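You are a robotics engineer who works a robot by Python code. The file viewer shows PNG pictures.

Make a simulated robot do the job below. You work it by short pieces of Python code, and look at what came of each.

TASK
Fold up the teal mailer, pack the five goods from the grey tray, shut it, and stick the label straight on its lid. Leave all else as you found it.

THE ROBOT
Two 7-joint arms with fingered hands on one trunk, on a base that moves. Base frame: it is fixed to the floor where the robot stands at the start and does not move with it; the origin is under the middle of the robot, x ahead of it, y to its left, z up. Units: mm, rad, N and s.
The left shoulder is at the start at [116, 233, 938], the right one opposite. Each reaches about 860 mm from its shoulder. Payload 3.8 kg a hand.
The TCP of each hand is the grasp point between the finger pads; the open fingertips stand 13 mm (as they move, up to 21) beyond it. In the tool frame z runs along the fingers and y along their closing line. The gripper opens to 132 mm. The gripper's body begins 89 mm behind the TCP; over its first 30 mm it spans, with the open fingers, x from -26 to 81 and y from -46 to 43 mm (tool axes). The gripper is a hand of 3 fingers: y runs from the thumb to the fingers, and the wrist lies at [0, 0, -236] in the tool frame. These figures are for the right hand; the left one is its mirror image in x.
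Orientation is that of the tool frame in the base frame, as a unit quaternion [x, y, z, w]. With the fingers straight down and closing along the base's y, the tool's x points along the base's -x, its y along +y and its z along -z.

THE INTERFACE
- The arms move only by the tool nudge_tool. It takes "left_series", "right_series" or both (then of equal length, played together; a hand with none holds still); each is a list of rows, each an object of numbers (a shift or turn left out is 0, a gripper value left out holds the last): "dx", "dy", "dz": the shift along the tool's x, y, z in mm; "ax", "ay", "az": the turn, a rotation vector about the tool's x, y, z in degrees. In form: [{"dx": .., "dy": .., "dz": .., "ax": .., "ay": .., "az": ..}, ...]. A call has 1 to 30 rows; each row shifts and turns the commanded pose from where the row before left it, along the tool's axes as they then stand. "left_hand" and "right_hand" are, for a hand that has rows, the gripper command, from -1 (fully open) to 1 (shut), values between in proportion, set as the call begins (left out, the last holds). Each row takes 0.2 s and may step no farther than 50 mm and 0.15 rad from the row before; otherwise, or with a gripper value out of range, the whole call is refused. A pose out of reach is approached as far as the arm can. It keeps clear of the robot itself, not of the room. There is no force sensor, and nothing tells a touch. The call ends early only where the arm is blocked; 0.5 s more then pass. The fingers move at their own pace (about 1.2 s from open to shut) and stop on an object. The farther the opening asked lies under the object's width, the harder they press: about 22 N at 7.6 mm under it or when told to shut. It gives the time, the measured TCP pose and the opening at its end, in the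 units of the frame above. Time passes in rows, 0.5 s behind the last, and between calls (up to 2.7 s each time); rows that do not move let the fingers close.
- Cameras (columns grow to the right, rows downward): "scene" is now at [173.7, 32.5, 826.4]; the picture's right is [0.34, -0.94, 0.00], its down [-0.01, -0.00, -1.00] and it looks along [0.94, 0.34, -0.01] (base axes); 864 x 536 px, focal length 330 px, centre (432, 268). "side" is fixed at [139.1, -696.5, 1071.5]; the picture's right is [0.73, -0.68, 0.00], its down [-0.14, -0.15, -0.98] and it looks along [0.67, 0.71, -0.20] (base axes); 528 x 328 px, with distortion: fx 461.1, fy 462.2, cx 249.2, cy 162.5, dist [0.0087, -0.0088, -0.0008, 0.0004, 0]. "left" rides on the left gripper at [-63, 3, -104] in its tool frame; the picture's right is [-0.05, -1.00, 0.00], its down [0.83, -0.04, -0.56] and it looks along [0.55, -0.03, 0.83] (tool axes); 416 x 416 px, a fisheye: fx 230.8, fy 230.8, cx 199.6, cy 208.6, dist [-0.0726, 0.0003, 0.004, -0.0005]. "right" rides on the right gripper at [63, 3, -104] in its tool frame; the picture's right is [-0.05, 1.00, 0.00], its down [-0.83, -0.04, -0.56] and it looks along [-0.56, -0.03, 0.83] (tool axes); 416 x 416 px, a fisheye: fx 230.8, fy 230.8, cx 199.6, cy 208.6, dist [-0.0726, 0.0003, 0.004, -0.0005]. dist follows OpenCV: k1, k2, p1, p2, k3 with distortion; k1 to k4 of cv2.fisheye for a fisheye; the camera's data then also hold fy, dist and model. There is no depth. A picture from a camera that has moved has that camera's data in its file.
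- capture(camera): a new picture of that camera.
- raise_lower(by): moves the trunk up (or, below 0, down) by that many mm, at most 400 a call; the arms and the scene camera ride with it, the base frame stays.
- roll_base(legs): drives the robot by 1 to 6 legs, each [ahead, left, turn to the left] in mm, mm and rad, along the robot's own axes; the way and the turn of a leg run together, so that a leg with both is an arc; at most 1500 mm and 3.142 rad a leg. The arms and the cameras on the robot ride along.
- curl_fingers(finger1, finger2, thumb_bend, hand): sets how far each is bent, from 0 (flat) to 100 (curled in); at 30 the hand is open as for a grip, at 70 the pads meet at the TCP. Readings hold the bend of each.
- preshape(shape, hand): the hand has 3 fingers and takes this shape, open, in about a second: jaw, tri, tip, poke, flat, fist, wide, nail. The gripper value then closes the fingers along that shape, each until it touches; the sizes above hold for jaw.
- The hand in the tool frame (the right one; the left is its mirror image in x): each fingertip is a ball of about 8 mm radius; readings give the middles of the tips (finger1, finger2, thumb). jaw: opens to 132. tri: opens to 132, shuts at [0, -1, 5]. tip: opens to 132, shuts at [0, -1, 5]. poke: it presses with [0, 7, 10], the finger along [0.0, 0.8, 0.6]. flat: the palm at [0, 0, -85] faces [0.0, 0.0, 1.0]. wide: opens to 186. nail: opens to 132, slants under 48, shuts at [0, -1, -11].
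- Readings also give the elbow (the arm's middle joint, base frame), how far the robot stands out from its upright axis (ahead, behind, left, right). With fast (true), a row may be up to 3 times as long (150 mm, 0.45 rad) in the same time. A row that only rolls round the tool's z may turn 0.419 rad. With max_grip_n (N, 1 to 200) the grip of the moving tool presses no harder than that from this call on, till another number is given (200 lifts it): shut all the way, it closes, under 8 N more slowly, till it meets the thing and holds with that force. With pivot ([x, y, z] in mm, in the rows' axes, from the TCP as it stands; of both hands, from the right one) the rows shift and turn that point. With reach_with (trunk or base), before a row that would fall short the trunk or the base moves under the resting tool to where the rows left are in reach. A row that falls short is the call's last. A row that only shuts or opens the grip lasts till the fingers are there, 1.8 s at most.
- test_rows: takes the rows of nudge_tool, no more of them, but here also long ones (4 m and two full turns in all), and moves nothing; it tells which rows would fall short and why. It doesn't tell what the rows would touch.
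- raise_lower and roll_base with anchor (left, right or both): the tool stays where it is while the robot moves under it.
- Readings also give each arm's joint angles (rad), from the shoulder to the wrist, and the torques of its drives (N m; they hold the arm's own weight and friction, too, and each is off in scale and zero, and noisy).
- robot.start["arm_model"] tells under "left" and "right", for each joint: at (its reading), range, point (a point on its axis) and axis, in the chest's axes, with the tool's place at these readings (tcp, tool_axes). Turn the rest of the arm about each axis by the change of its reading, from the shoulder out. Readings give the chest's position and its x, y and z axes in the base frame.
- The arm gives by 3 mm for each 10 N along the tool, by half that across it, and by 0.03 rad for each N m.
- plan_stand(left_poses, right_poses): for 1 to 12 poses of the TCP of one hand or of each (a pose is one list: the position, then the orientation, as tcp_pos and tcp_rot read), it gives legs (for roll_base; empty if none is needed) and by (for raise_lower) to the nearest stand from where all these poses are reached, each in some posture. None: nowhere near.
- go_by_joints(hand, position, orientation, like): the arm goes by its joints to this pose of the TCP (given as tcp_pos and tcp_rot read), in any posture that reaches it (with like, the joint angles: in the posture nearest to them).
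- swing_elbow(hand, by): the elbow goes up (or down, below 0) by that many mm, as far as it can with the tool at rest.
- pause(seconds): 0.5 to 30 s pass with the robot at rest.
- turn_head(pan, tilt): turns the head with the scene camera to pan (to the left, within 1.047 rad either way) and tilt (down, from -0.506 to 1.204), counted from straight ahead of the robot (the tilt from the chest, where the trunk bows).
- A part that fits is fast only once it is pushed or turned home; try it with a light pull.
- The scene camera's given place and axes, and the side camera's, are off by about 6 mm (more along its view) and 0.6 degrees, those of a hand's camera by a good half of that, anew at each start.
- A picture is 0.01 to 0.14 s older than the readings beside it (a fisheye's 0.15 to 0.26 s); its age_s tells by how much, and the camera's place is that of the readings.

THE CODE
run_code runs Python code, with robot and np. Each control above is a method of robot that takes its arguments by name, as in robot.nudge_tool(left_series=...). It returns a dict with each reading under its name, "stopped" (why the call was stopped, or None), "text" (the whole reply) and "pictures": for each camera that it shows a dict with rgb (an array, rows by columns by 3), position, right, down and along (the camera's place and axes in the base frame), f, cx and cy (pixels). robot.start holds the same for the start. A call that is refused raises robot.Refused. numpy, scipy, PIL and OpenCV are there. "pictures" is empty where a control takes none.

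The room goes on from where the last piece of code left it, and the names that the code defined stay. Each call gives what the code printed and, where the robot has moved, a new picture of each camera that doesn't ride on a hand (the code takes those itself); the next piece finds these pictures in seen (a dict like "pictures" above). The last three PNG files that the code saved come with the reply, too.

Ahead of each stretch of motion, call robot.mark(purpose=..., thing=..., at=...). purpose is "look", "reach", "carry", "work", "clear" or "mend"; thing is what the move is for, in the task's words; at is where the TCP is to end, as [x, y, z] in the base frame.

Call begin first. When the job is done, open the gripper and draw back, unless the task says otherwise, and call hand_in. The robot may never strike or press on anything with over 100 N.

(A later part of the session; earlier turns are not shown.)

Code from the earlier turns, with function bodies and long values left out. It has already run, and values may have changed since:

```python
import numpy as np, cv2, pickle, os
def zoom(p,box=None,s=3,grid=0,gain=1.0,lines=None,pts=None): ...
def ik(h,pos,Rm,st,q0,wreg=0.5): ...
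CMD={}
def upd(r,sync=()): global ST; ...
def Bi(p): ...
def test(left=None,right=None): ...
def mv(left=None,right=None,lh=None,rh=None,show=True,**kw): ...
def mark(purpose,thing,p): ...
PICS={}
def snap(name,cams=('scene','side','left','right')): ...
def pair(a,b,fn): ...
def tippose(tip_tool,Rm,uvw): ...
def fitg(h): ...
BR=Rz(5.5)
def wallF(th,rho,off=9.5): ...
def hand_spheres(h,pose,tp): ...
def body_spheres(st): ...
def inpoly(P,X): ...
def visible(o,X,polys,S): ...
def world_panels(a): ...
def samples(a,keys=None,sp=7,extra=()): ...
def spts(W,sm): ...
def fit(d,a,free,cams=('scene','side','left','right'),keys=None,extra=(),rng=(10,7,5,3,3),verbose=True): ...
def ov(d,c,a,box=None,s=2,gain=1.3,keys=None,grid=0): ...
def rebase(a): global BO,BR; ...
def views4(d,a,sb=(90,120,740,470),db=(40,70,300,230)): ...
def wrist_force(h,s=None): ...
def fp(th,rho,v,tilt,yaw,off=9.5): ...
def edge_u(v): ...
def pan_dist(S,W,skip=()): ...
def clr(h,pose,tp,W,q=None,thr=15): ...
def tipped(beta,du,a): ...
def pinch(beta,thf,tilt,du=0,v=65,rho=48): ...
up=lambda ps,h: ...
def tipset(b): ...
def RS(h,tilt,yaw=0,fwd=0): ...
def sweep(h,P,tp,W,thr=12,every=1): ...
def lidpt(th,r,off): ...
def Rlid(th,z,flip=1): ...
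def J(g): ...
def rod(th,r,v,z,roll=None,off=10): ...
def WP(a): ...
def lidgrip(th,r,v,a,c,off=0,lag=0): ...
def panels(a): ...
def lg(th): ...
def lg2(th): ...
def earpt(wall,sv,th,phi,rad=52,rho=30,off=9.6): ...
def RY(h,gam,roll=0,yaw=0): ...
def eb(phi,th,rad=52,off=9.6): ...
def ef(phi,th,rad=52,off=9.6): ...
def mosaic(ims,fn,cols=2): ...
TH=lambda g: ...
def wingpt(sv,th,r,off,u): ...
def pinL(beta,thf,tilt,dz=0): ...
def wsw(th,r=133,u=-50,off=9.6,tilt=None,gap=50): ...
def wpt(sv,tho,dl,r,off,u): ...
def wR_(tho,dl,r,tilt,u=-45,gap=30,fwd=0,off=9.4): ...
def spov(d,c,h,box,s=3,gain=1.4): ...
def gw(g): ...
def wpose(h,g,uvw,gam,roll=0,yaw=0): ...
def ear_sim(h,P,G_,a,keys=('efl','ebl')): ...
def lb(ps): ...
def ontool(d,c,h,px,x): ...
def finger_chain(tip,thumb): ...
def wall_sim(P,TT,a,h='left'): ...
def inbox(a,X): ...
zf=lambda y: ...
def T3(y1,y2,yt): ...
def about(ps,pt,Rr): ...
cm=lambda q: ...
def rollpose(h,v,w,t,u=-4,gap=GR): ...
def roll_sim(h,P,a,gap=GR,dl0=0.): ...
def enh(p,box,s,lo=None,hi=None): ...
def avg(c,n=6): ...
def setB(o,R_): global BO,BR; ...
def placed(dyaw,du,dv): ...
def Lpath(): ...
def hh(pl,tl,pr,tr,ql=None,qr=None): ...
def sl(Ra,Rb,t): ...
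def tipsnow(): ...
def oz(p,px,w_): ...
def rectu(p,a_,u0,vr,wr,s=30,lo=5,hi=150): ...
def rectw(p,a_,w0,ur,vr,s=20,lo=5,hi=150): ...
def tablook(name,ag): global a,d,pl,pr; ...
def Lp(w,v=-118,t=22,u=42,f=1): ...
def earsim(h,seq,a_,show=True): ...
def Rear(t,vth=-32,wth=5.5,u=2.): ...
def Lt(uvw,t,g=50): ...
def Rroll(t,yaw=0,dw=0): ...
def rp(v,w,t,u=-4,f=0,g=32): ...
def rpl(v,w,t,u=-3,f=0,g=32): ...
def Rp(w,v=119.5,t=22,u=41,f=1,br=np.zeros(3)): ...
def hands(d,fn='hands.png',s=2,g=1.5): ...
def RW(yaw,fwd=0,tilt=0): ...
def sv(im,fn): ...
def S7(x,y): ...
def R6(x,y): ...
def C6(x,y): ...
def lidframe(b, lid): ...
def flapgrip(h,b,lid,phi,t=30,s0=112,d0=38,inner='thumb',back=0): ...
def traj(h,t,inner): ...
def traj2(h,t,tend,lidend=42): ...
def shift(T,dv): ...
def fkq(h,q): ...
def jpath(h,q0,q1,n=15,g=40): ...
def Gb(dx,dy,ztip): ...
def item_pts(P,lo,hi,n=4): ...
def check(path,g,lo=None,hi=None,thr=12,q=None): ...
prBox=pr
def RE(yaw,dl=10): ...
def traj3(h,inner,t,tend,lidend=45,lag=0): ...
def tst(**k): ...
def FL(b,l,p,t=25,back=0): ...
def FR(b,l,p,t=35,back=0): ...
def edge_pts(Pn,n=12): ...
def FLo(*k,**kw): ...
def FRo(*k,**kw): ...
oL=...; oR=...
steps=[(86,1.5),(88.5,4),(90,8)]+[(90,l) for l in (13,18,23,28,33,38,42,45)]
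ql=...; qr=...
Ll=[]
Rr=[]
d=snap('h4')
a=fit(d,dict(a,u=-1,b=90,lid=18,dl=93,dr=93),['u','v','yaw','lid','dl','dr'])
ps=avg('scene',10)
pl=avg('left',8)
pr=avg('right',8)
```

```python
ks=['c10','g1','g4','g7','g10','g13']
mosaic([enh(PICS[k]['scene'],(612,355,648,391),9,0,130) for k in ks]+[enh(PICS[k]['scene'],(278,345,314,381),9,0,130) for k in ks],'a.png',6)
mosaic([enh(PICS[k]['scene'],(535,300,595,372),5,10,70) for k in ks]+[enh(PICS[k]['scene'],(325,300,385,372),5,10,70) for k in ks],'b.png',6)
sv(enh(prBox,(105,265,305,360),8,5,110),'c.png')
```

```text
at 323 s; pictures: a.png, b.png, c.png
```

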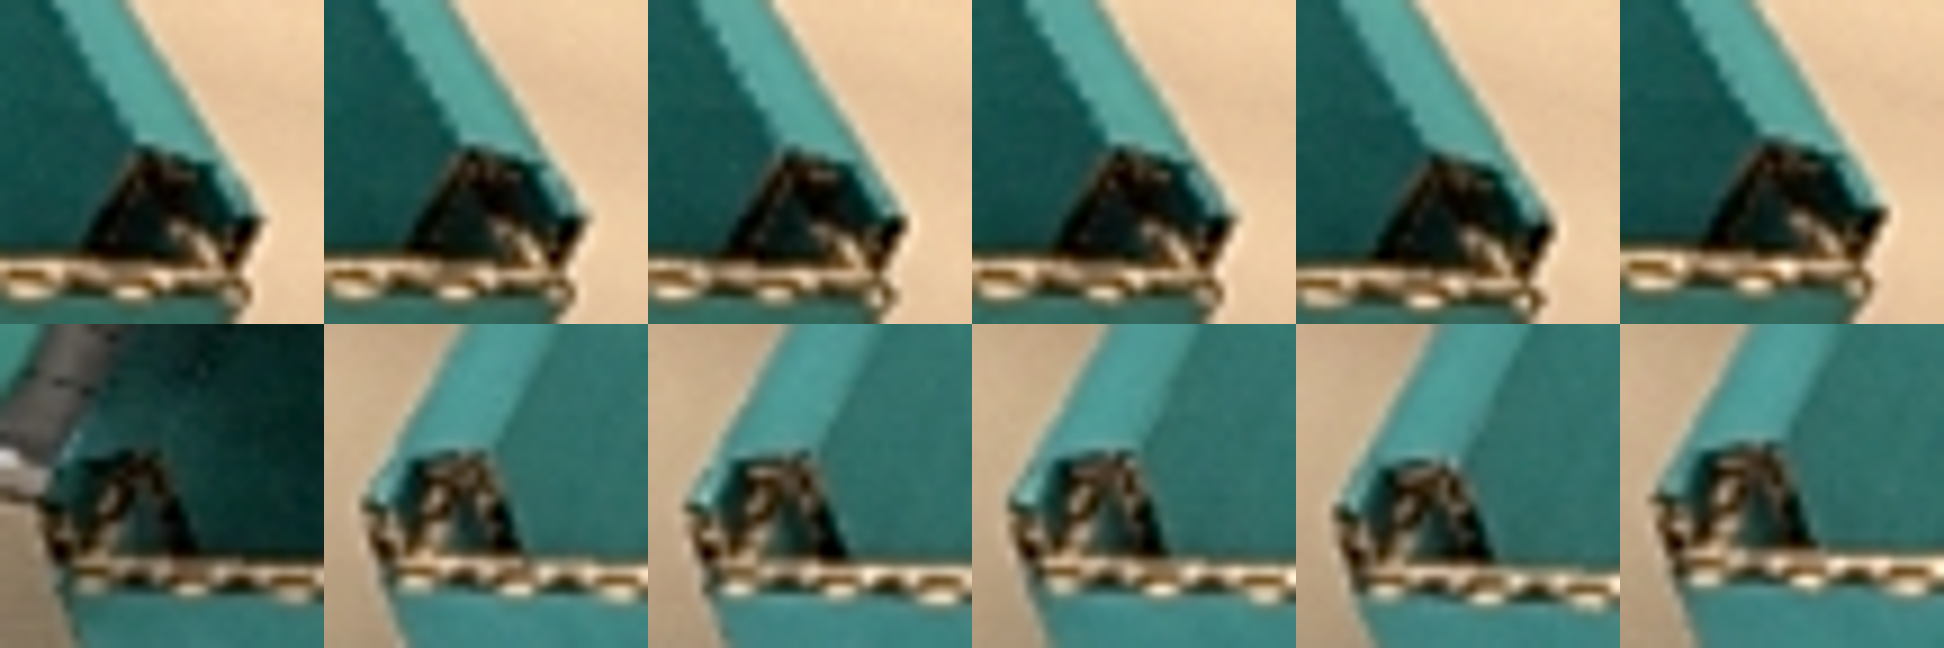

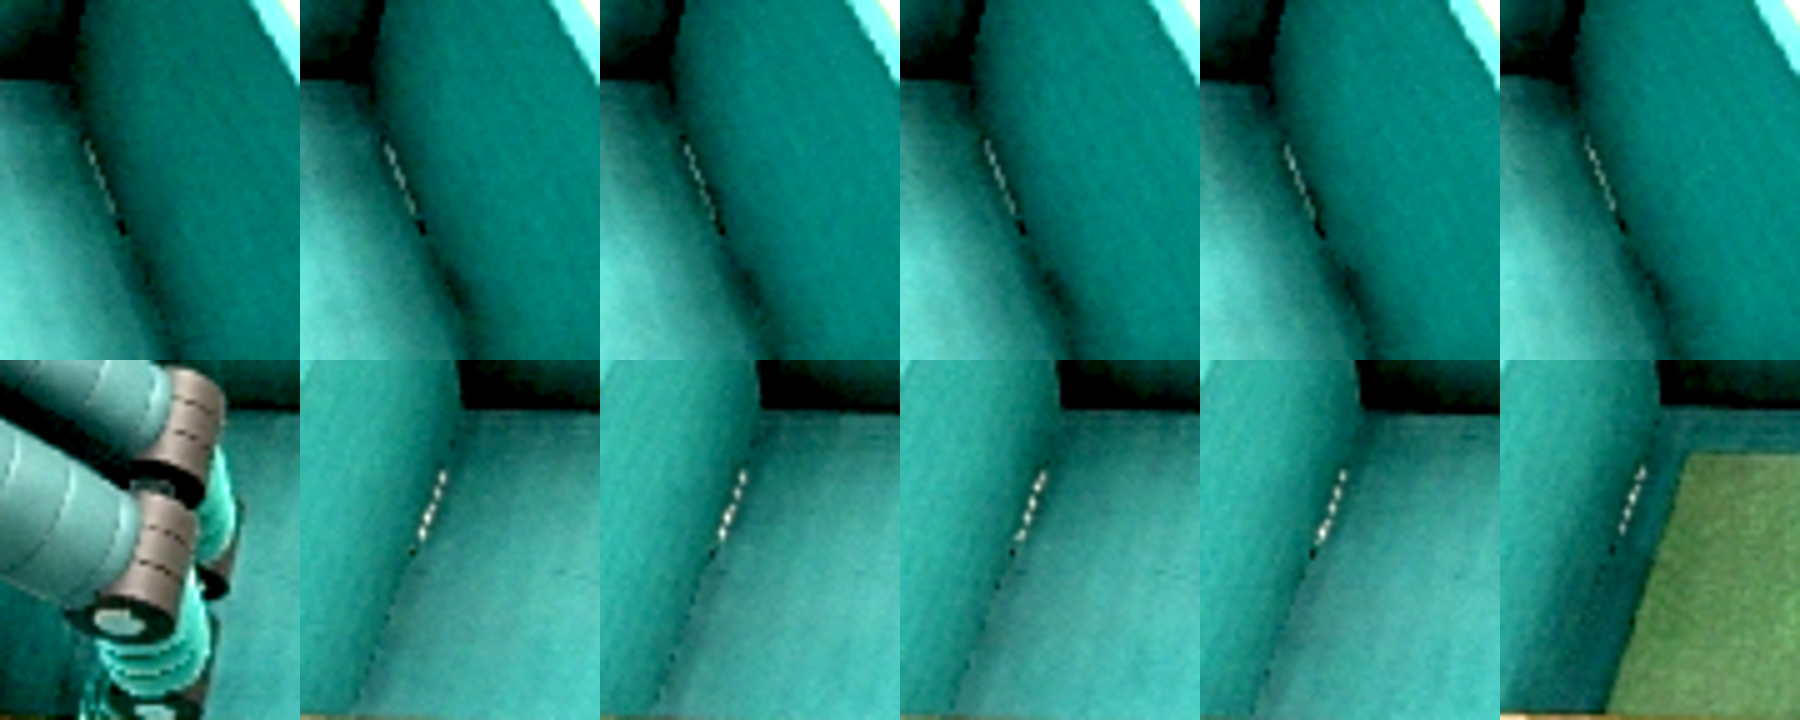

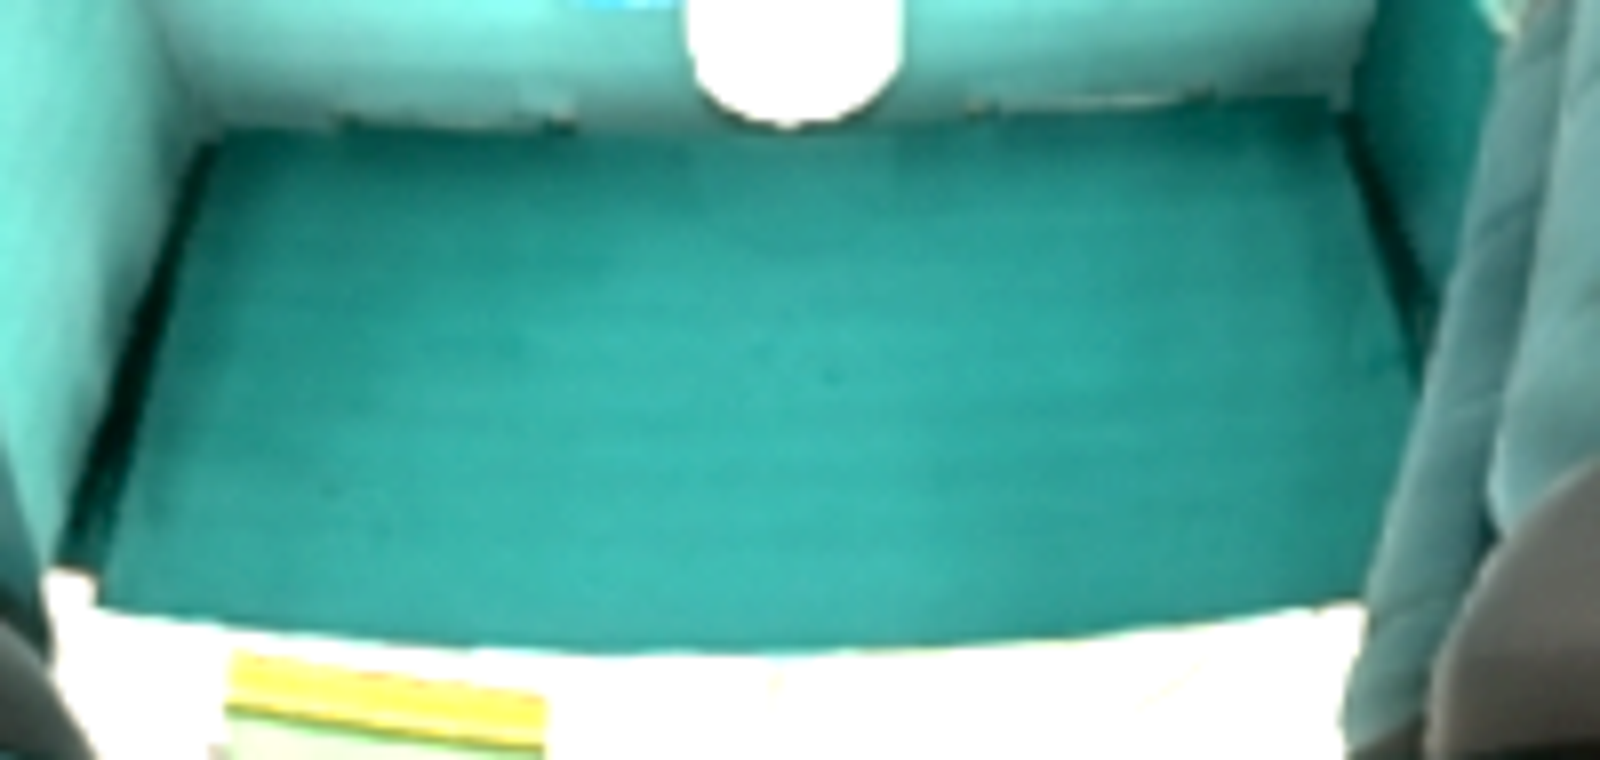

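```python
ks=['h0','h1','h2','h3']
ims=[enh(PICS[k]['scene'],(288,282,320,314),11,0,130) for k in ks]+[enh(ps,(286,286,318,318),11,0,130)]
ims+=[enh(PICS[k]['scene'],(548,288,580,320),11,0,130) for k in ks]+[enh(ps,(550,292,582,324),11,0,130)]
mosaic(ims,'a.png',5)
# closest views of a tab
c=[]
for k,dd in PICS.items():
    if not isinstance(dd,dict) or not k.startswith(('c3_','c4_','c2_')): continue
    for cam in ('left','right'):
        p=dd.get(cam)
        if p is not None: c.append((k,cam,np.round(p['position']).astype(int).tolist()))
print([x for x in c if x[0].startswith(('c3_1','c3_2','c4_'))])
mosaic([zoom(PICS[k]['left'],None,1,gain=1.6) for k in ['c3_8','c3_10','c3_12','c3_14','c3_16','c3_18','c3_20','c3_22','c3_24','c3_25','c4_0','c4_2']],'b.png',4)
```

```text
[('c3_1', 'left', [682, 506, 858]), ('c3_1', 'right', [626, 148, 923]), ('c3_2', 'left', [657, 213, 990]), ('c3_2', 'right', [582, 140, 915]), ('c3_10', 'left', [653, 488, 834]), ('c3_10', 'right', [577, 146, 908]), ('c3_11', 'left', [652, 490, 835]), ('c3_11', 'right', [579, 140, 907]), ('c3_12', 'left', [651, 488, 834]), ('c3_12', 'right', [579, 138, 903]), ('c3_13', 'left', [629, 196, 981]), ('c3_13', 'right', [572, 119, 897]), ('c3_14', 'left', [629, 196, 981]), ('c3_14', 'right', [572, 119, 897]), ('c3_15', 'left', [630, 194, 965]), ('c3_15', 'right', [571, 118, 894]), ('c3_16', 'left', [631, 194, 965]), ('c3_16', 'right', [569, 118, 896]), ('c3_17', 'left', [631, 196, 966]), ('c3_17', 'right', [569, 119, 894]), ('c3_18', 'left', [629, 194, 973]), ('c3_18', 'right', [572, 118, 896]), ('c3_19', 'left', [645, 167, 978]), ('c3_19', 'right', [571, 117, 897]), ('c3_20', 'left', [643, 184, 989]), ('c3_20', 'right', [571, 119, 896]), ('c3_21', 'left', [647, 185, 985]), ('c3_21', 'right', [570, 119, 896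]), ('c3_22', 'left', [646, 185, 983]), ('c3_22', 'right', [570, 118, 895]), ('c3_23', 'left', [647, 188, 979]), ('c3_23', 'right', [568, 117, 896]), ('c3_24', 'left', [647, 186, 990]), ('c3_24', 'right', [571, 118, 897]), ('c3_25', 'left', [647, 186, 990]), ('c3_25', 'right', [569, 122, 897]), ('c4_0', 'left', [516, 592, 892]), ('c4_0', 'right', [605, 295, 969]), ('c4_1', 'left', [521, 551, 895]), ('c4_1', 'right', [604, 303, 925]), ('c4_2', 'left', [521, 551, 895]), ('c4_2', 'right', [605, 304, 927]), ('c4_3', 'left', [521, 551, 895]), ('c4_3', 'right', [605, 304, 927]), ('c4_4', 'left', [521, 551, 896]), ('c4_4', 'right', [605, 304, 927]), ('c4_5', 'left', [563, 489, 1008]), ('c4_5', 'right', [605, 303, 927]), ('c4_6', 'left', [569, 472, 1004]), ('c4_6', 'right', [617, 182, 947]), ('c4_7', 'left', [582, 394, 1003]), ('c4_7', 'right', [616, 179, 946]), ('c4_8', 'left', [542, 379, 903]), ('c4_8', 'right', [616, 180, 946])]
at 323 s; pictures: a.png, b.png
```

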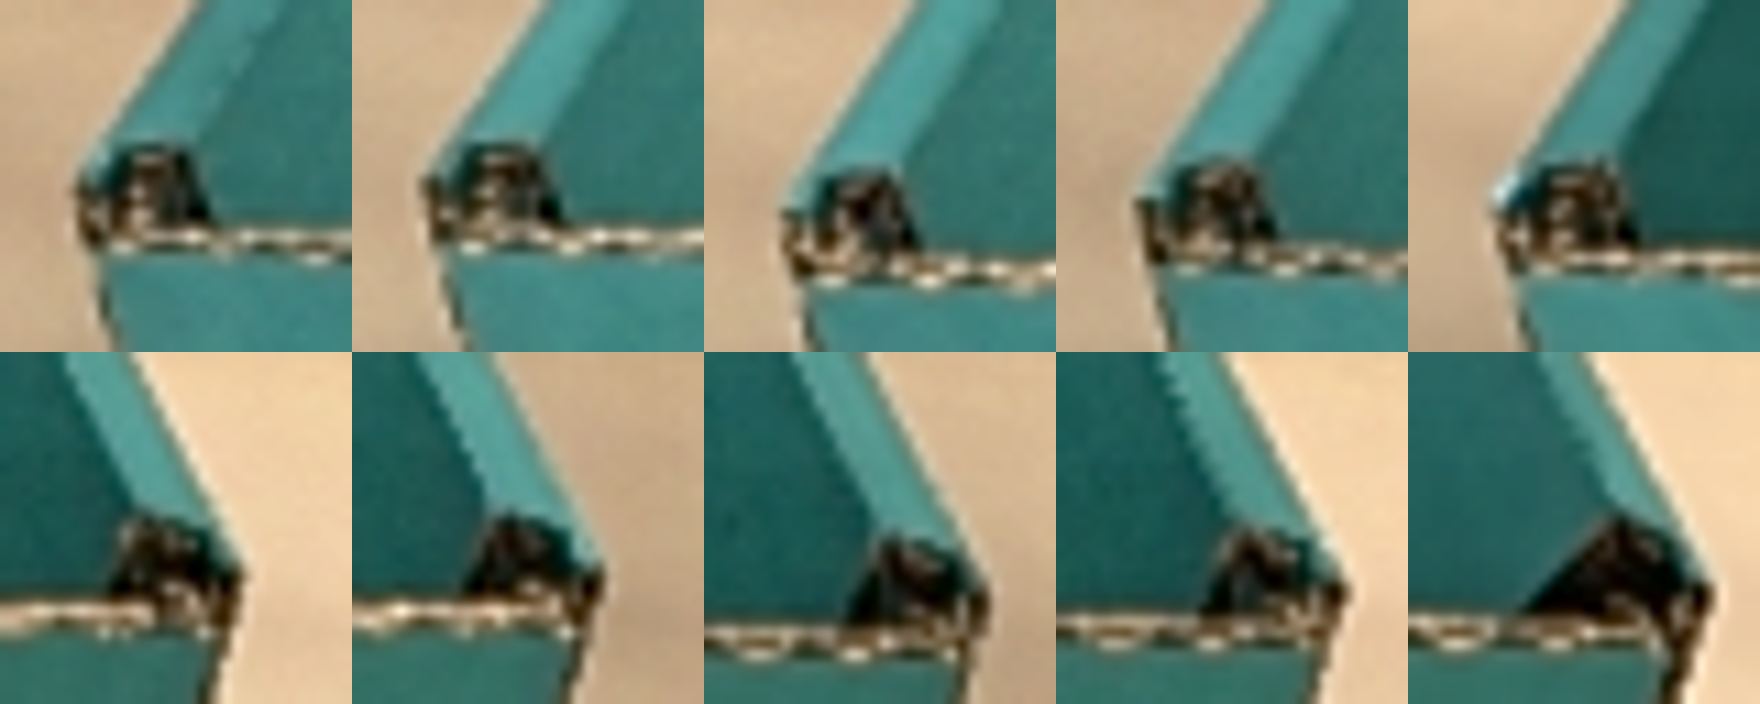

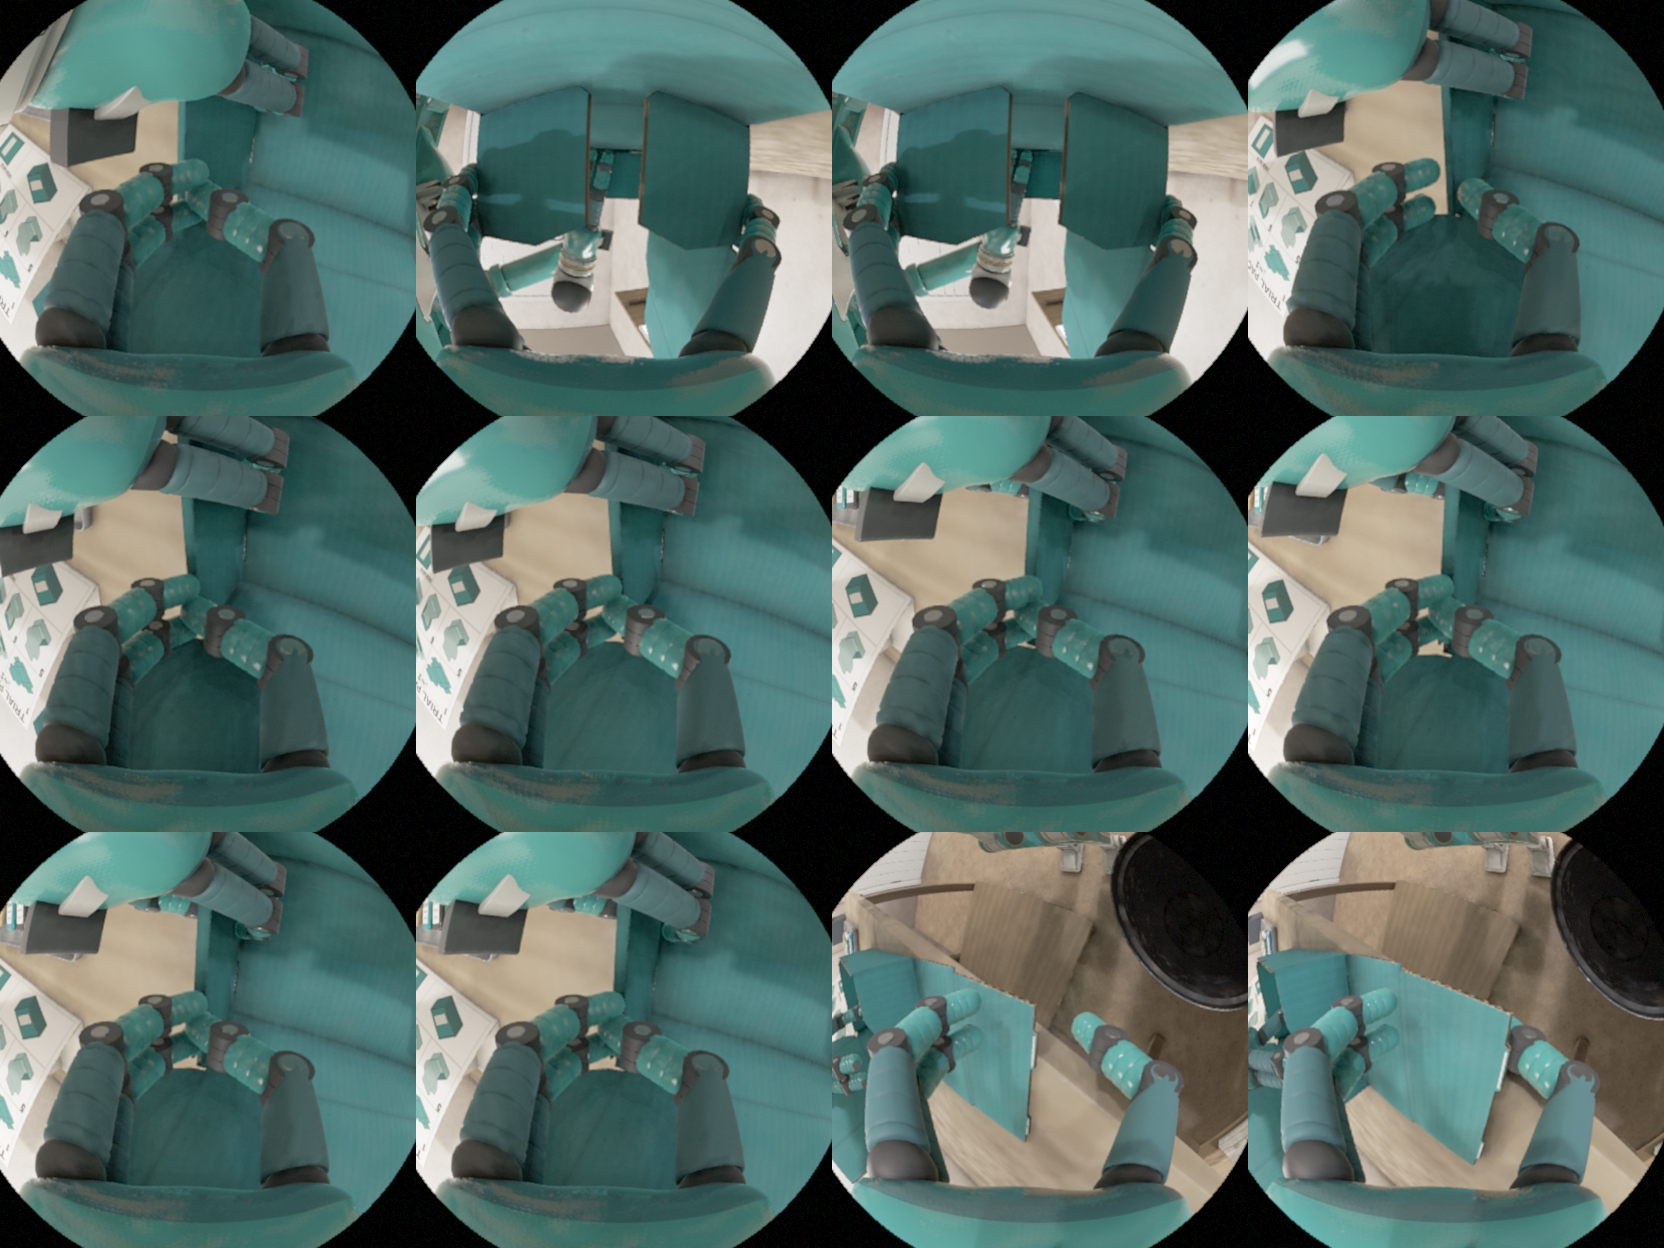

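```python
mosaic([enh(PICS[k]['left'],b_,7,20,230) for k,b_ in (('c4_2',(205,220,305,345)),('c4_0',(160,200,260,325)))],'a.png',2)
mosaic([zoom(PICS[k]['left'],None,1,gain=1.6) for k in ['c4_3','c4_4','c4_5','c4_6','c4_7','c4_8']]+[zoom(PICS[k]['right'],None,1,gain=1.6) for k in ['c4_5','c4_6','c4_7','c4_8','c0','c1']],'b.png',4)
```

```text
at 323 s; pictures: a.png, b.png
```

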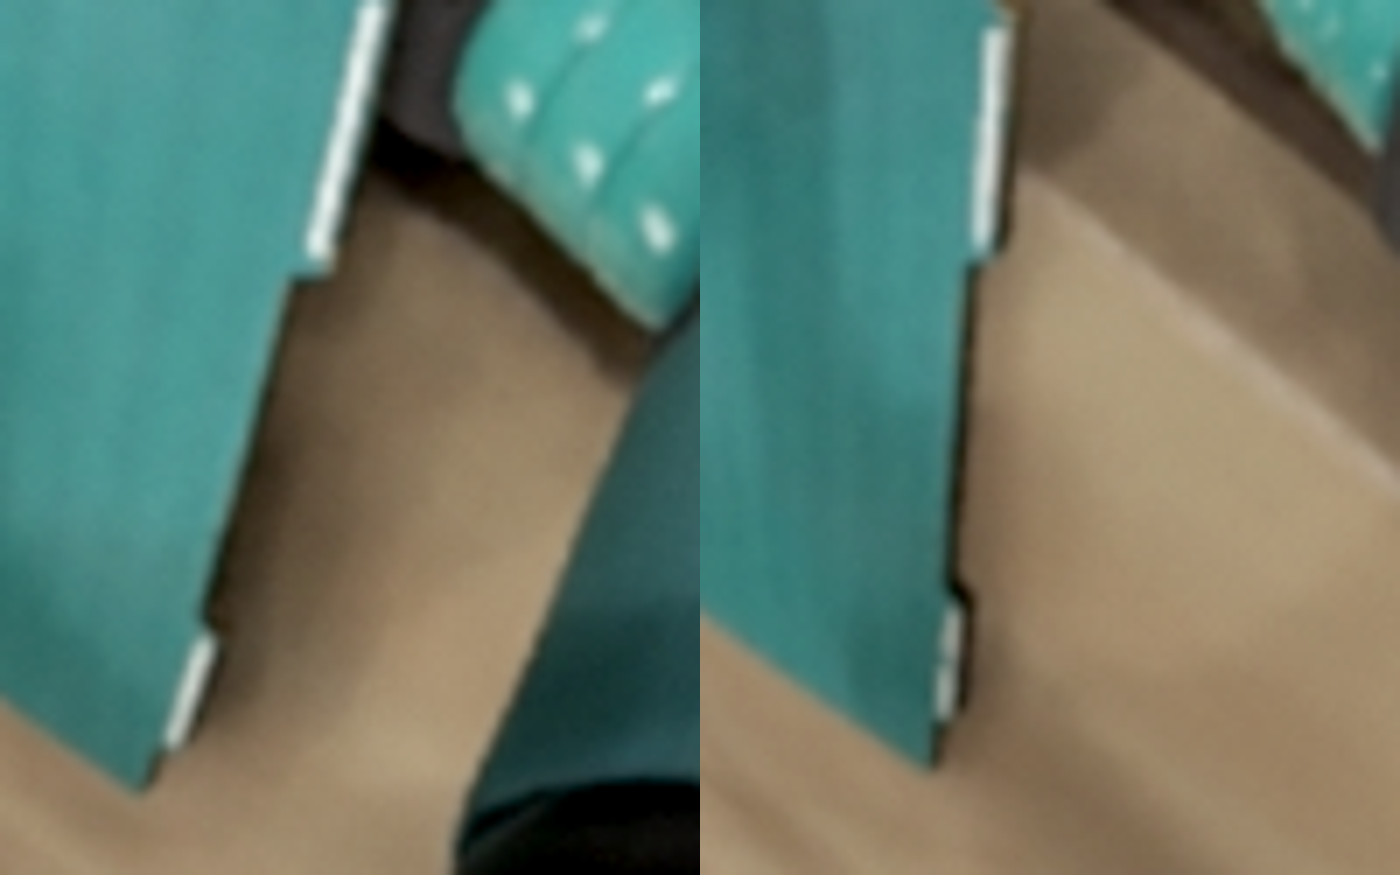

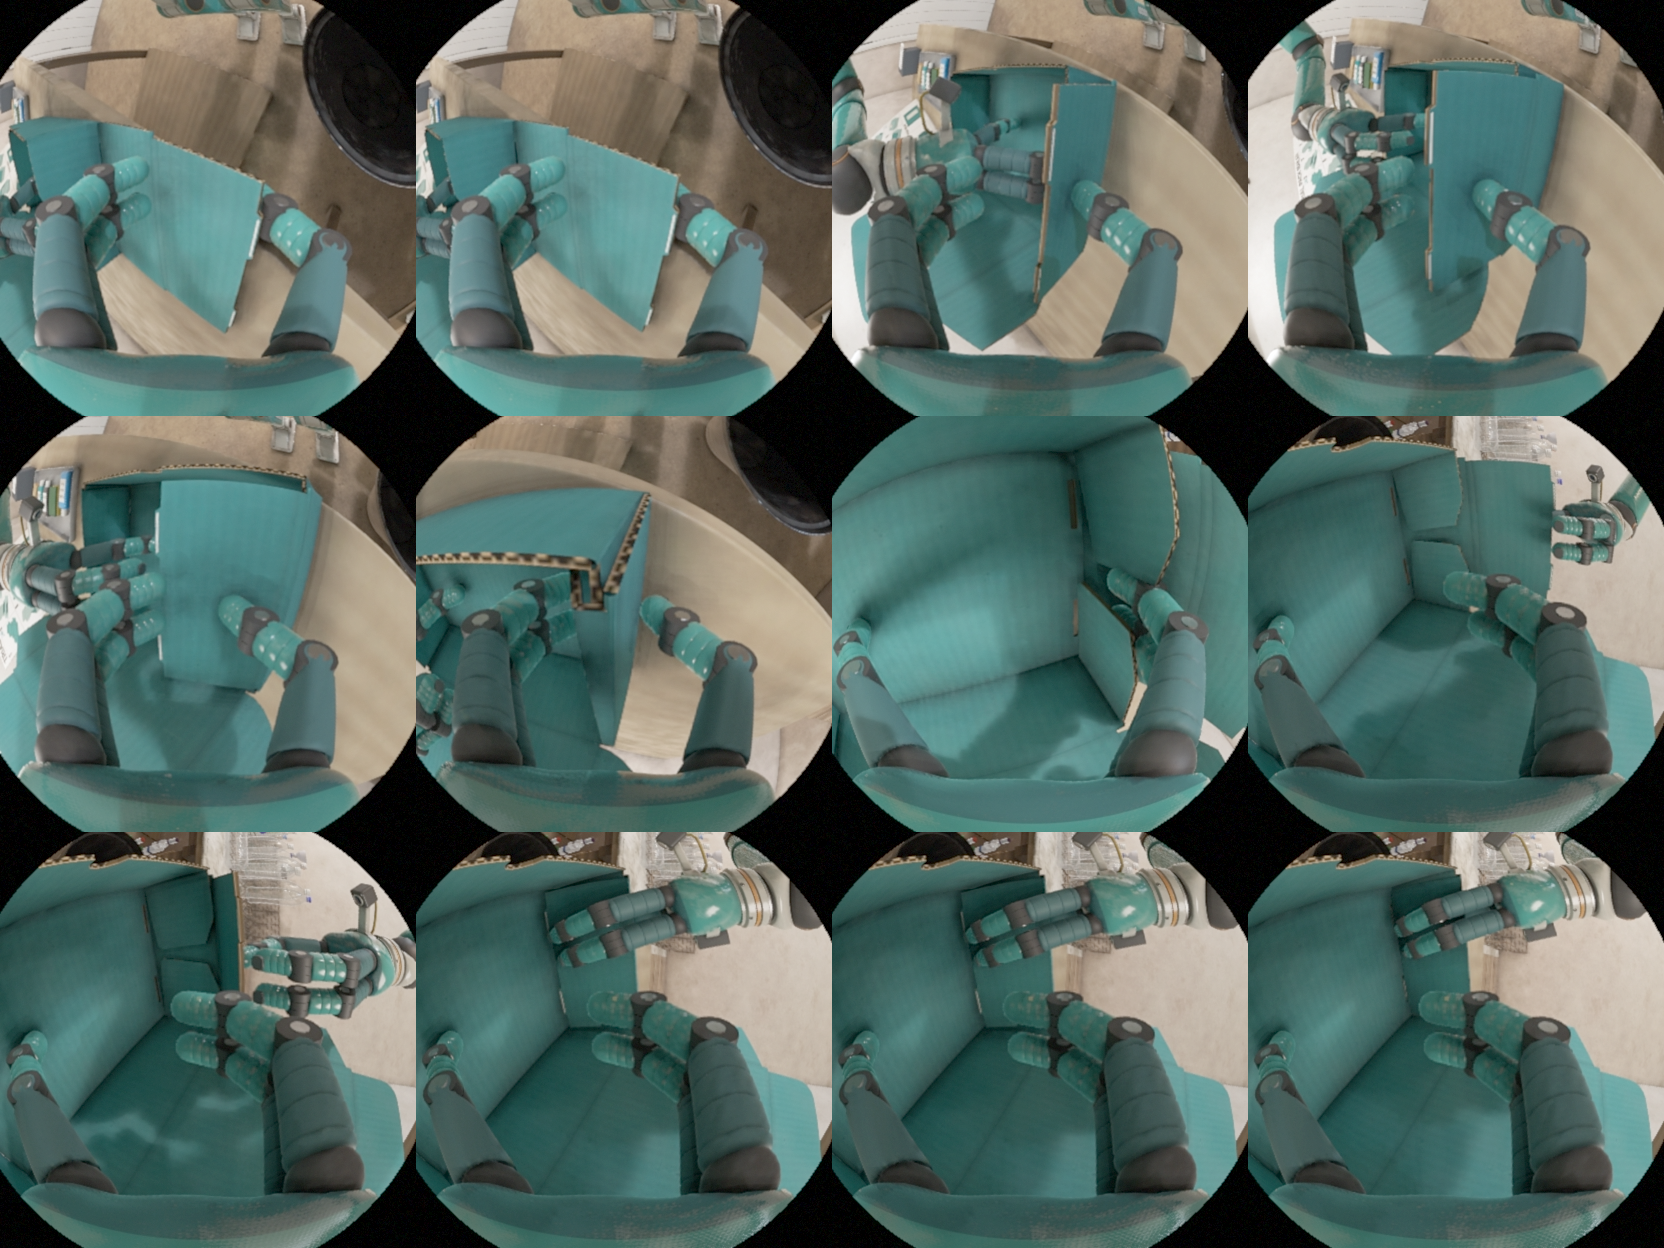

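```python
back=[(90,13),(90,8),(88.5,3),(86,-2),(84.2,-7)]
Ll=[];Rr=[]
oLb,oRb=oL.copy(),oR.copy()
for i,(b_,l_) in enumerate(back):
    k=max(0,(b_+l_-84.5)/(135-84.5));kk=(i+1)/len(back)
    oL=oLb+kk*BR@np.array([-2,0,0.]);oR=oRb+kk*BR@np.array([-2,0,0.])
    PLp=FLo(b_,l_,96-2*k,t=25-22*k);PLo=FLo(b_,l_,96-8*k,t=25-22*k)
    Ll.append((PLp[0],PLo[1]));Rr.append(FRo(b_,l_,96-2*k,t=35-2*k))
for p,l_ in zip(np.linspace(89,37,8),[-7.5,-7.5,-7.5,-7,-6,-4,-2,0]):
    Ll.append(FLo(84.2,l_,p));Rr.append(FRo(84.2,l_,p))
test(left=Ll,right=Rr)
mark('mend','lid and dust flaps back, to lock the right inner wall again',Rr[-1][0])
r=mv(left=Ll,right=Rr)
d=snap('m1')
a=fit(d,dict(a,u=-3,b=84.2,lid=0,dl=37,dr=37,sr=55,ir=106),['u','v','yaw','lid','dl','dr'])
pair(ov(d,'left',a),ov(d,'right',a),'a.png')
sv(zoom(d['scene'],(270,10,610,380),3,gain=1.5),'b.png')
```

```text
every row is in reach
left fingertips at the last pose, as now bent (base frame): [[721.0, 367.0, 976.0], [736.0, 352.0, 987.0], [739.0, 370.0, 981.0]]
right fingertips at the last pose, as now bent (base frame): [[786.0, 92.0, 988.0], [776.0, 74.0, 977.0], [768.0, 89.0, 985.0]]
t 326.5 stopped: None chest [169.2, 142.2, 1177.4]
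left box [ 68.4 140.8 185.1] err [ 0.7 -0.   0.1] fkerr [ 1.4  0.2 -0.4] rot [-0.1 -0.2  0.1] F [0.8 0.  1.2] gap 0.0 wide [71.0, 71.0, 70.0]
   tips [[58.1, 144.2, 176.7], [70.7, 126.1, 185.0], [76.6, 145.7, 180.2]] tool [[-11.6, 5.4, 4.9], [11.9, 7.0, 5.5], [-0.5, -9.9, 4.2]] q [1.237, 0.895, -0.71, 1.482, -1.7, 1.503, 1.45]
right box [  70.2 -140.8  187.5] err [0.8 1.2 0.8] fkerr [1.6 1.4 0.5] rot [ 0.1 -0.2 -0.1] F [-1.2 -1.1 -2. ] gap 0.0 jaw [70.0, 70.0, 70.0]
   tips [[85.6, -136.5, 188.4], [72.0, -152.4, 177.8], [67.1, -136.1, 185.0]] tool [[11.7, 9.6, 5.3], [-11.6, 9.2, 3.4], [0.1, -5.1, 3.5]] q [1.168, 0.754, -0.578, 1.473, 1.354, -1.431, 1.374]
fit {'u': (3.9, 0.2), 'v': (-1.4, 0.2), 'yaw': (0.5, 0.1), 'lid': (1.6, 0.1), 'dl': (38.2, 0.3), 'dr': (37.3, 0.3)} {'scene': 179, 'side': 116, 'left': 105, 'right': 110} med 0.67
at 327 s; pictures: scene, side, a.png, b.png
```

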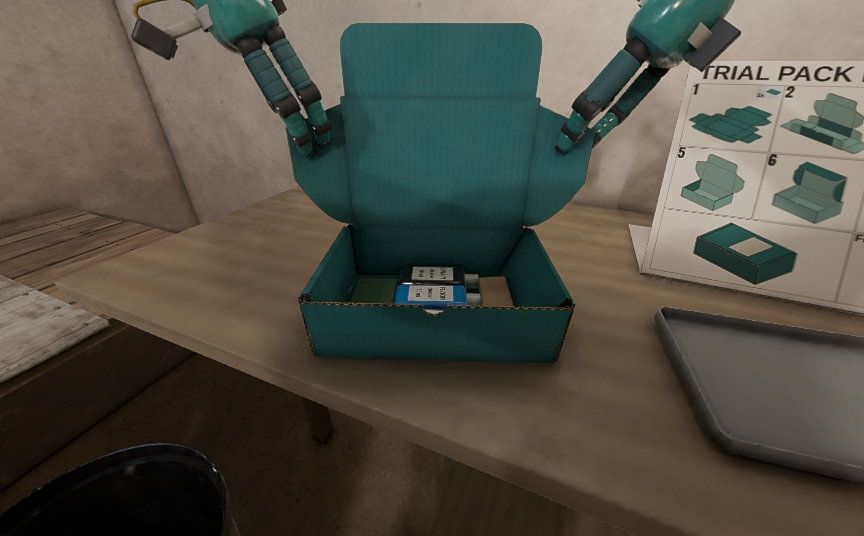

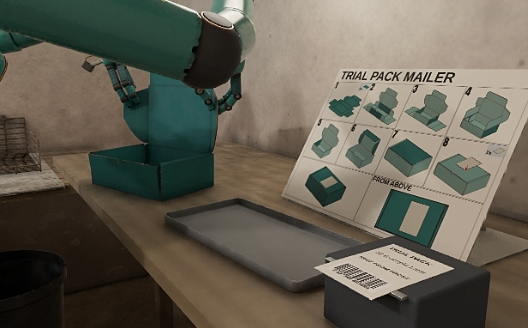

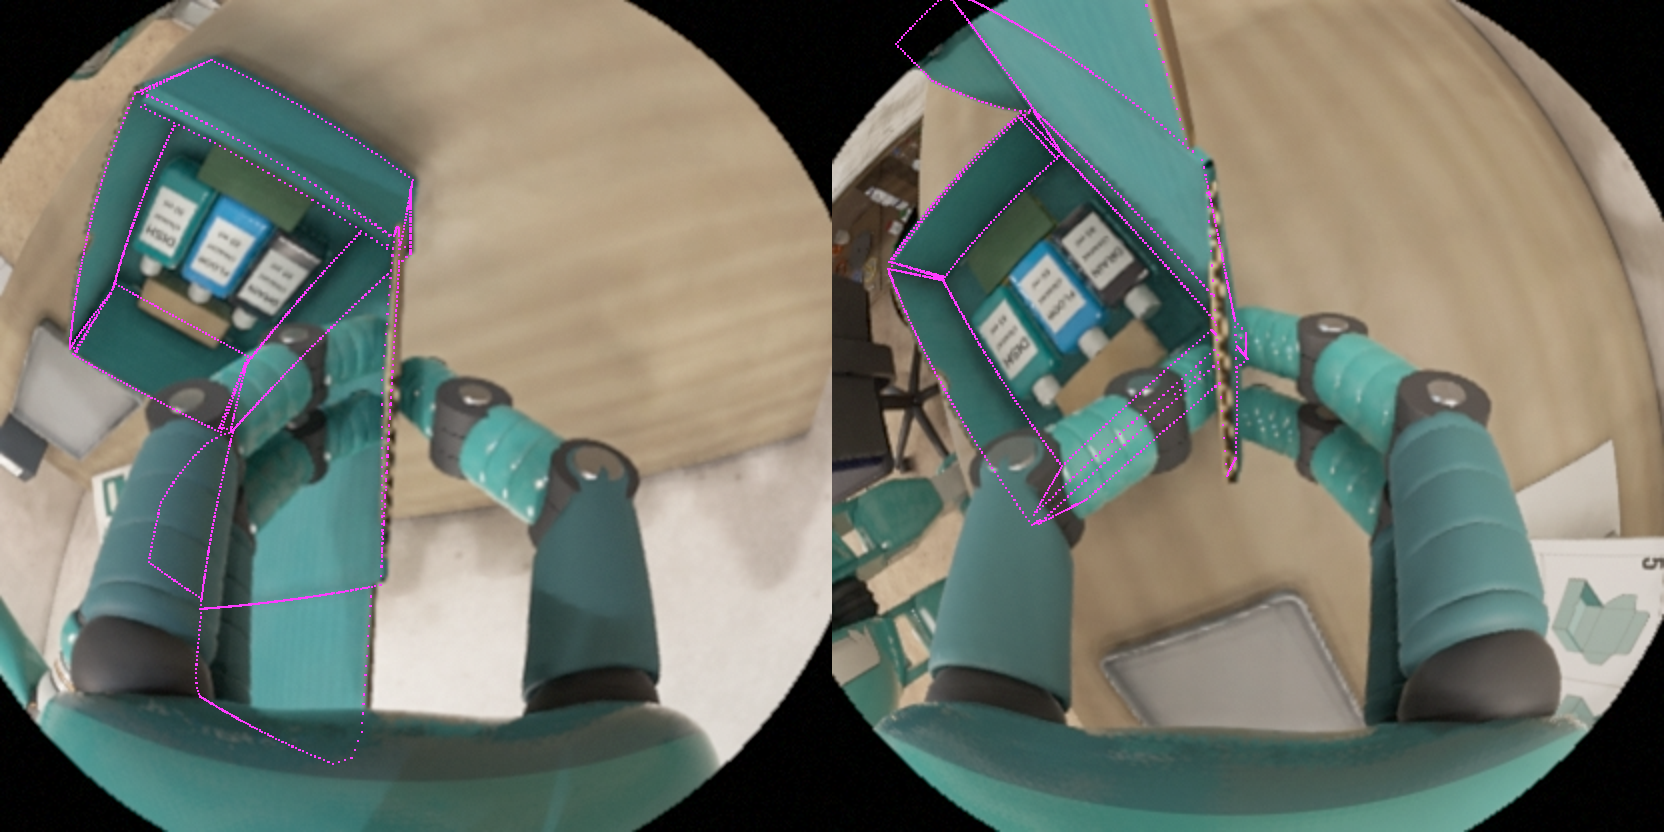

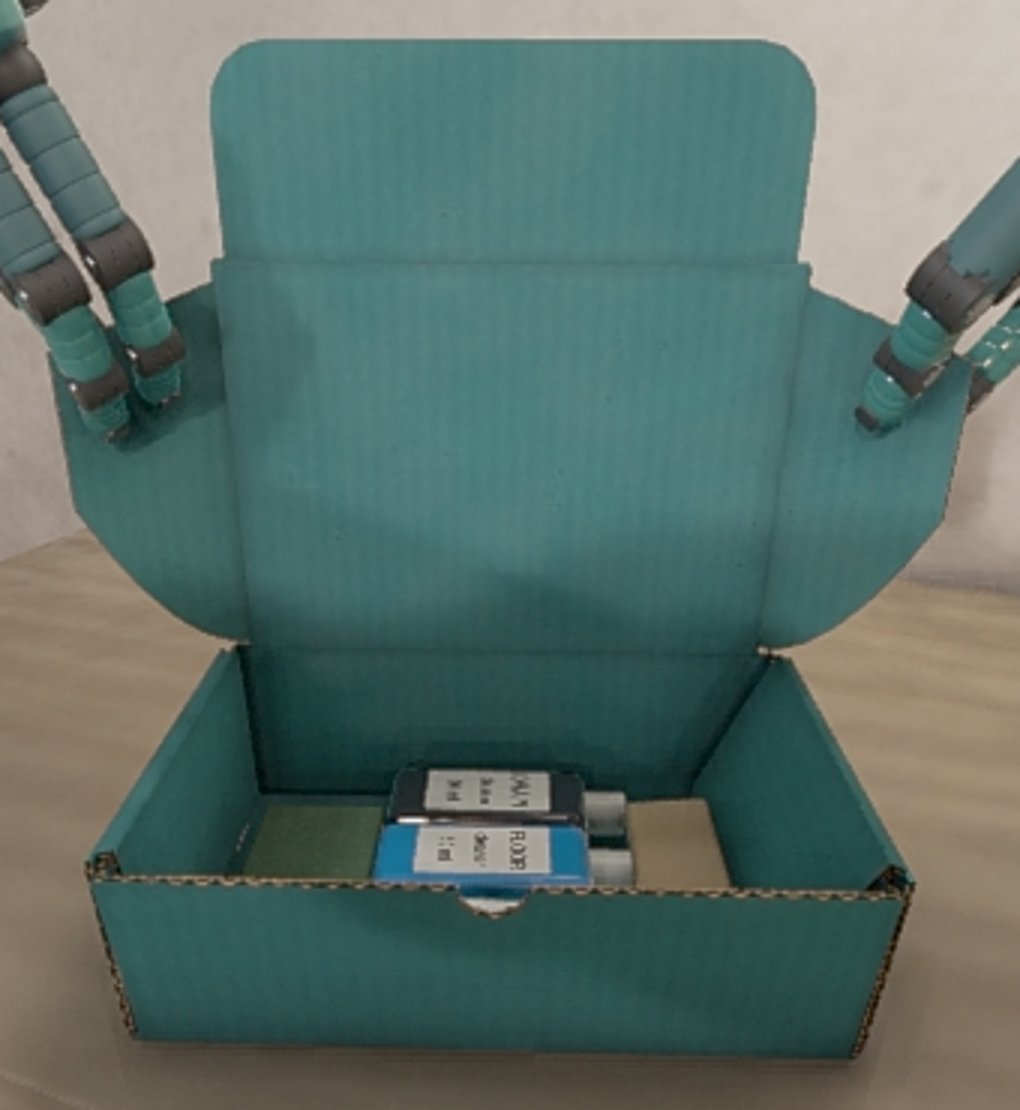

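```python
ps=avg('scene',12);pl=avg('left',8);pr=avg('right',8)
mosaic([enh(PICS['h1']['scene'],(288,282,320,314),14,0,130),enh(ps,(291,279,323,311),14,0,130),enh(ps,(547,284,579,316),14,0,130),
        enh(PICS['h1']['scene'],(330,215,370,305),5,0,110),enh(ps,(330,215,370,305),5,0,110),enh(pr,(20,55,110,145),5,0,130)],'a.png',3)
a_=fit(d,a,['u','v','yaw','b','f','lid','sr','ir','sl','il','or','ol'])
```

```text
fit {'u': (4.8, 0.4), 'v': (-1.1, 0.1), 'yaw': (0.5, 0.1), 'b': (85.1, 0.4), 'f': (85.7, 0.3), 'lid': (0.6, 0.6), 'sr': (25.8, 12.2), 'ir': (132.2, 10.7), 'sl': (74.6, 8.8), 'il': (102.0, 8.1), 'or': (88.1, 0.5), 'ol': (88.1, 0.5)} {'scene': 176, 'side': 122, 'left': 105, 'right': 107} med 0.6
at 327 s; pictures: a.png
```

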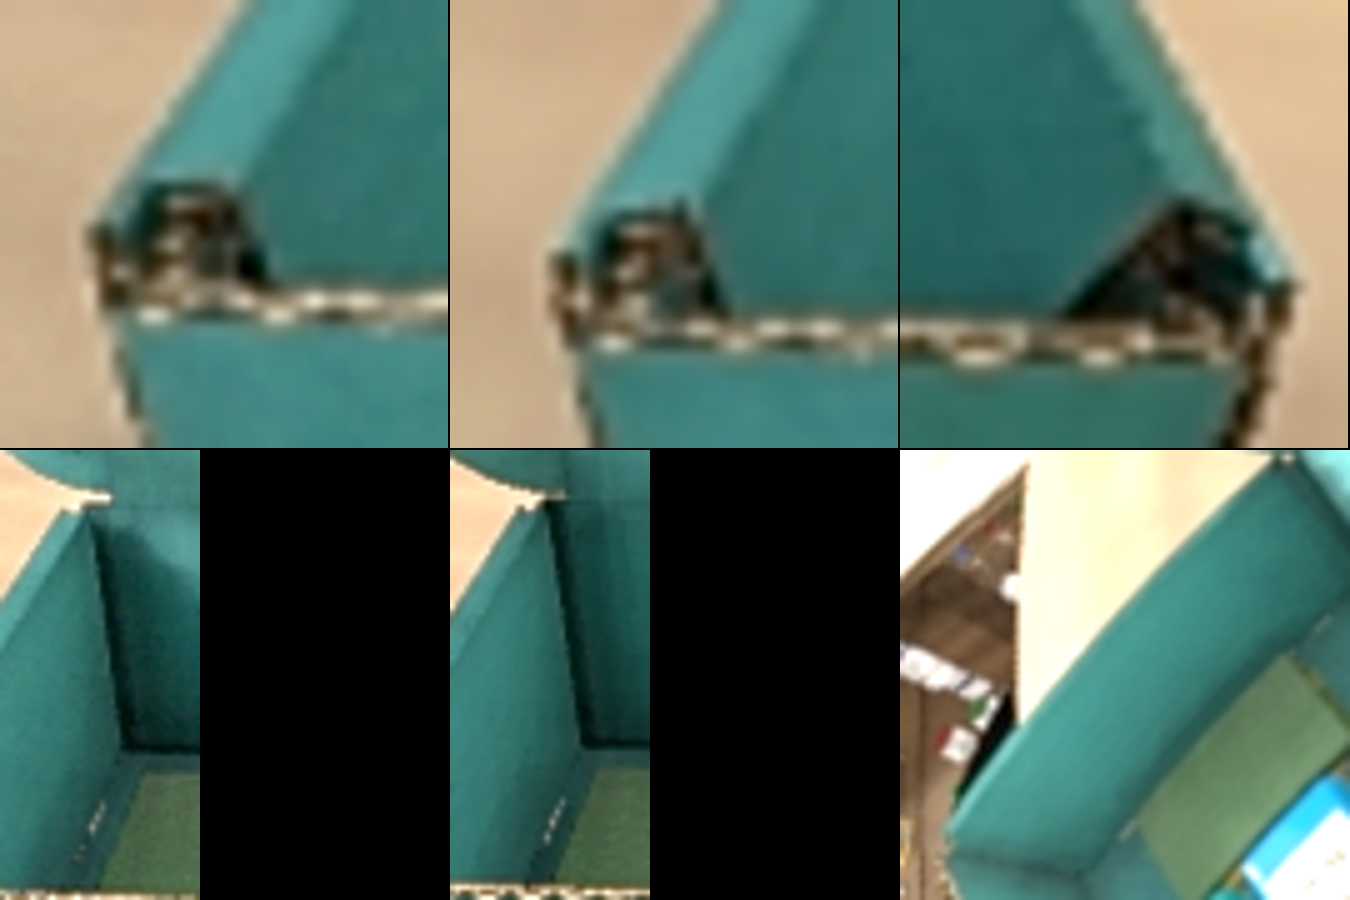

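```python
a=rebase(dict(a,u=4.0,v=-1.2,yaw=0.5,b=84.5,lid=1.0,sr=52,ir=106,z=0.,**{'or':89}));W=WP(a)
def Rs(v,w,t=15,u=-30,f=18,g=36):   # right hand straddle, placed by its thumb tip
    return tippose((0,-(g/2+8.7),4),RS('right',t,0,f),(u,v,w))
def Lq(w,v=-119,t=22,u=24,f=1): return tippose((0,0.9,4),RS('left',t,0,f),(u,v,w))
for uR,uL in ((-30,24),(-34,24),(-30,28)):
  for PR_,g in ((Rs(-134,32,u=uR),36),(Rs(-131,17,u=uR,g=10),10)):
    qr,e=ik('right',*PR_,ST,np.array([1.2,0.9,-1.1,1.8,1.4,-1.2,-0.4]),0.5)
    for w in (92,70):
        PL_=Lq(w,u=uL);ql,e2=ik('left',*PL_,ST,np.array([1.4,0.3,-1.1,1.2,-1.8,1.25,2.8]),0.5)
        print(uR,uL,g,w,hh(PL_,J(0),PR_,J(g),ql,qr),{k:(float(v[0]),v[1]) for k,v in clr('left',PL_,J(0),W,ql,14).items() if k in('dr','lid','b')},ql,round(e2,1))
    print('   R',{k:(float(v[0]),v[1]) for k,v in clr('right',PR_,J(g),W,qr,12).items()},qr)
```

```text
BO [687.31 214.79 800.2 ] yaw 8.47
-30 24 36 92 (17.1, 55, 50) {'dr': (10.7, 'f1.4')} [ 1.44  0.33 -1.04  1.09 -1.72  1.29  2.59] 0.0
-30 24 36 70 (8.2, 55, 47) {'dr': (9.5, 'f1.4')} [ 1.42  0.31 -1.06  1.06 -1.74  1.25  2.57] 0.0
   R {'efr': (6.6, 'th.14'), 'or': (3.6, 'th.14'), 'ir': (6.3, 'f1.14')} [ 1.17  0.88 -1.17  1.87  1.08 -1.12 -0.42]
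-30 24 10 92 (23.6, 19, 57) {'dr': (10.7, 'f1.4')} [ 1.44  0.33 -1.04  1.09 -1.72  1.29  2.59] 0.0
-30 24 10 70 (21.8, 55, 50) {'dr': (9.5, 'f1.4')} [ 1.42  0.31 -1.06  1.06 -1.74  1.25  2.57] 0.0
   R {'base': (8.2, 'f1.14'), 'f': (6.8, 'f1.3'), 'efr': (3.3, 'f2.14'), 'or': (0.9, 'th.14'), 'sr': (6.8, 'f1.2'), 'ir': (-9.6, 'f1.9'), 'table': (8.3, 'th.14')} [ 1.14  0.89 -1.18  1.84  1.06 -1.08 -0.44]
-34 24 36 92 (19.2, 55, 50) {'dr': (10.7, 'f1.4')} [ 1.44  0.33 -1.04  1.09 -1.72  1.29  2.59] 0.0
-34 24 36 70 (10.3, 55, 47) {'dr': (9.5, 'f1.4')} [ 1.42  0.31 -1.06  1.06 -1.74  1.25  2.57] 0.0
   R {'f': (9.5, 'f1.7'), 'efr': (6.6, 'th.14'), 'or': (3.6, 'th.14'), 'ir': (6.3, 'f1.14')} [ 1.17  0.89 -1.17  1.88  1.07 -1.13 -0.41]
-34 24 10 92 (27.5, 19, 57) {'dr': (10.7, 'f1.4')} [ 1.44  0.33 -1.04  1.09 -1.72  1.29  2.59] 0.0
-34 24 10 70 (23.7, 55, 50) {'dr': (9.5, 'f1.4')} [ 1.42  0.31 -1.06  1.06 -1.74  1.25  2.57] 0.0
   R {'base': (8.2, 'f1.14'), 'f': (3.1, 'f1.3'), 'efr': (3.3, 'f2.14'), 'or': (0.9, 'th.14'), 'sr': (6.8, 'f1.2'), 'ir': (-9.6, 'f1.9'), 'table': (8.3, 'th.14')} [ 1.14  0.9  -1.18  1.86  1.05 -1.09 -0.43]
-30 28 36 92 (19.2, 55, 50) {'dr': (7.6, 'f1.4')} [ 1.45  0.32 -1.04  1.06 -1.72  1.29  2.57] 0.0
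-30 28 36 70 (10.3, 55, 47) {'dr': (6.2, 'f1.4')} [ 1.42  0.31 -1.06  1.04 -1.73  1.25  2.55] 0.0
   R {'efr': (6.6, 'th.14'), 'or': (3.6, 'th.14'), 'ir': (6.3, 'f1.14')} [ 1.17  0.88 -1.17  1.87  1.08 -1.12 -0.42]
-30 28 10 92 (27.5, 19, 57) {'dr': (7.6, 'f1.4')} [ 1.45  0.32 -1.04  1.06 -1.72  1.29  2.57] 0.0
-30 28 10 70 (23.7, 55, 50) {'dr': (6.2, 'f1.4')} [ 1.42  0.31 -1.06  1.04 -1.73  1.25  2.55] 0.0
   R {'base': (8.2, 'f1.14'), 'f': (6.8, 'f1.3'), 'efr': (3.3, 'f2.14'), 'or': (0.9, 'th.14'), 'sr': (6.8, 'f1.2'), 'ir': (-9.6, 'f1.9'), 'table': (8.3, 'th.14')} [ 1.14  0.89 -1.18  1.84  1.06 -1.08 -0.44]
at 327 s; pictures: none, as the robot has not moved
```

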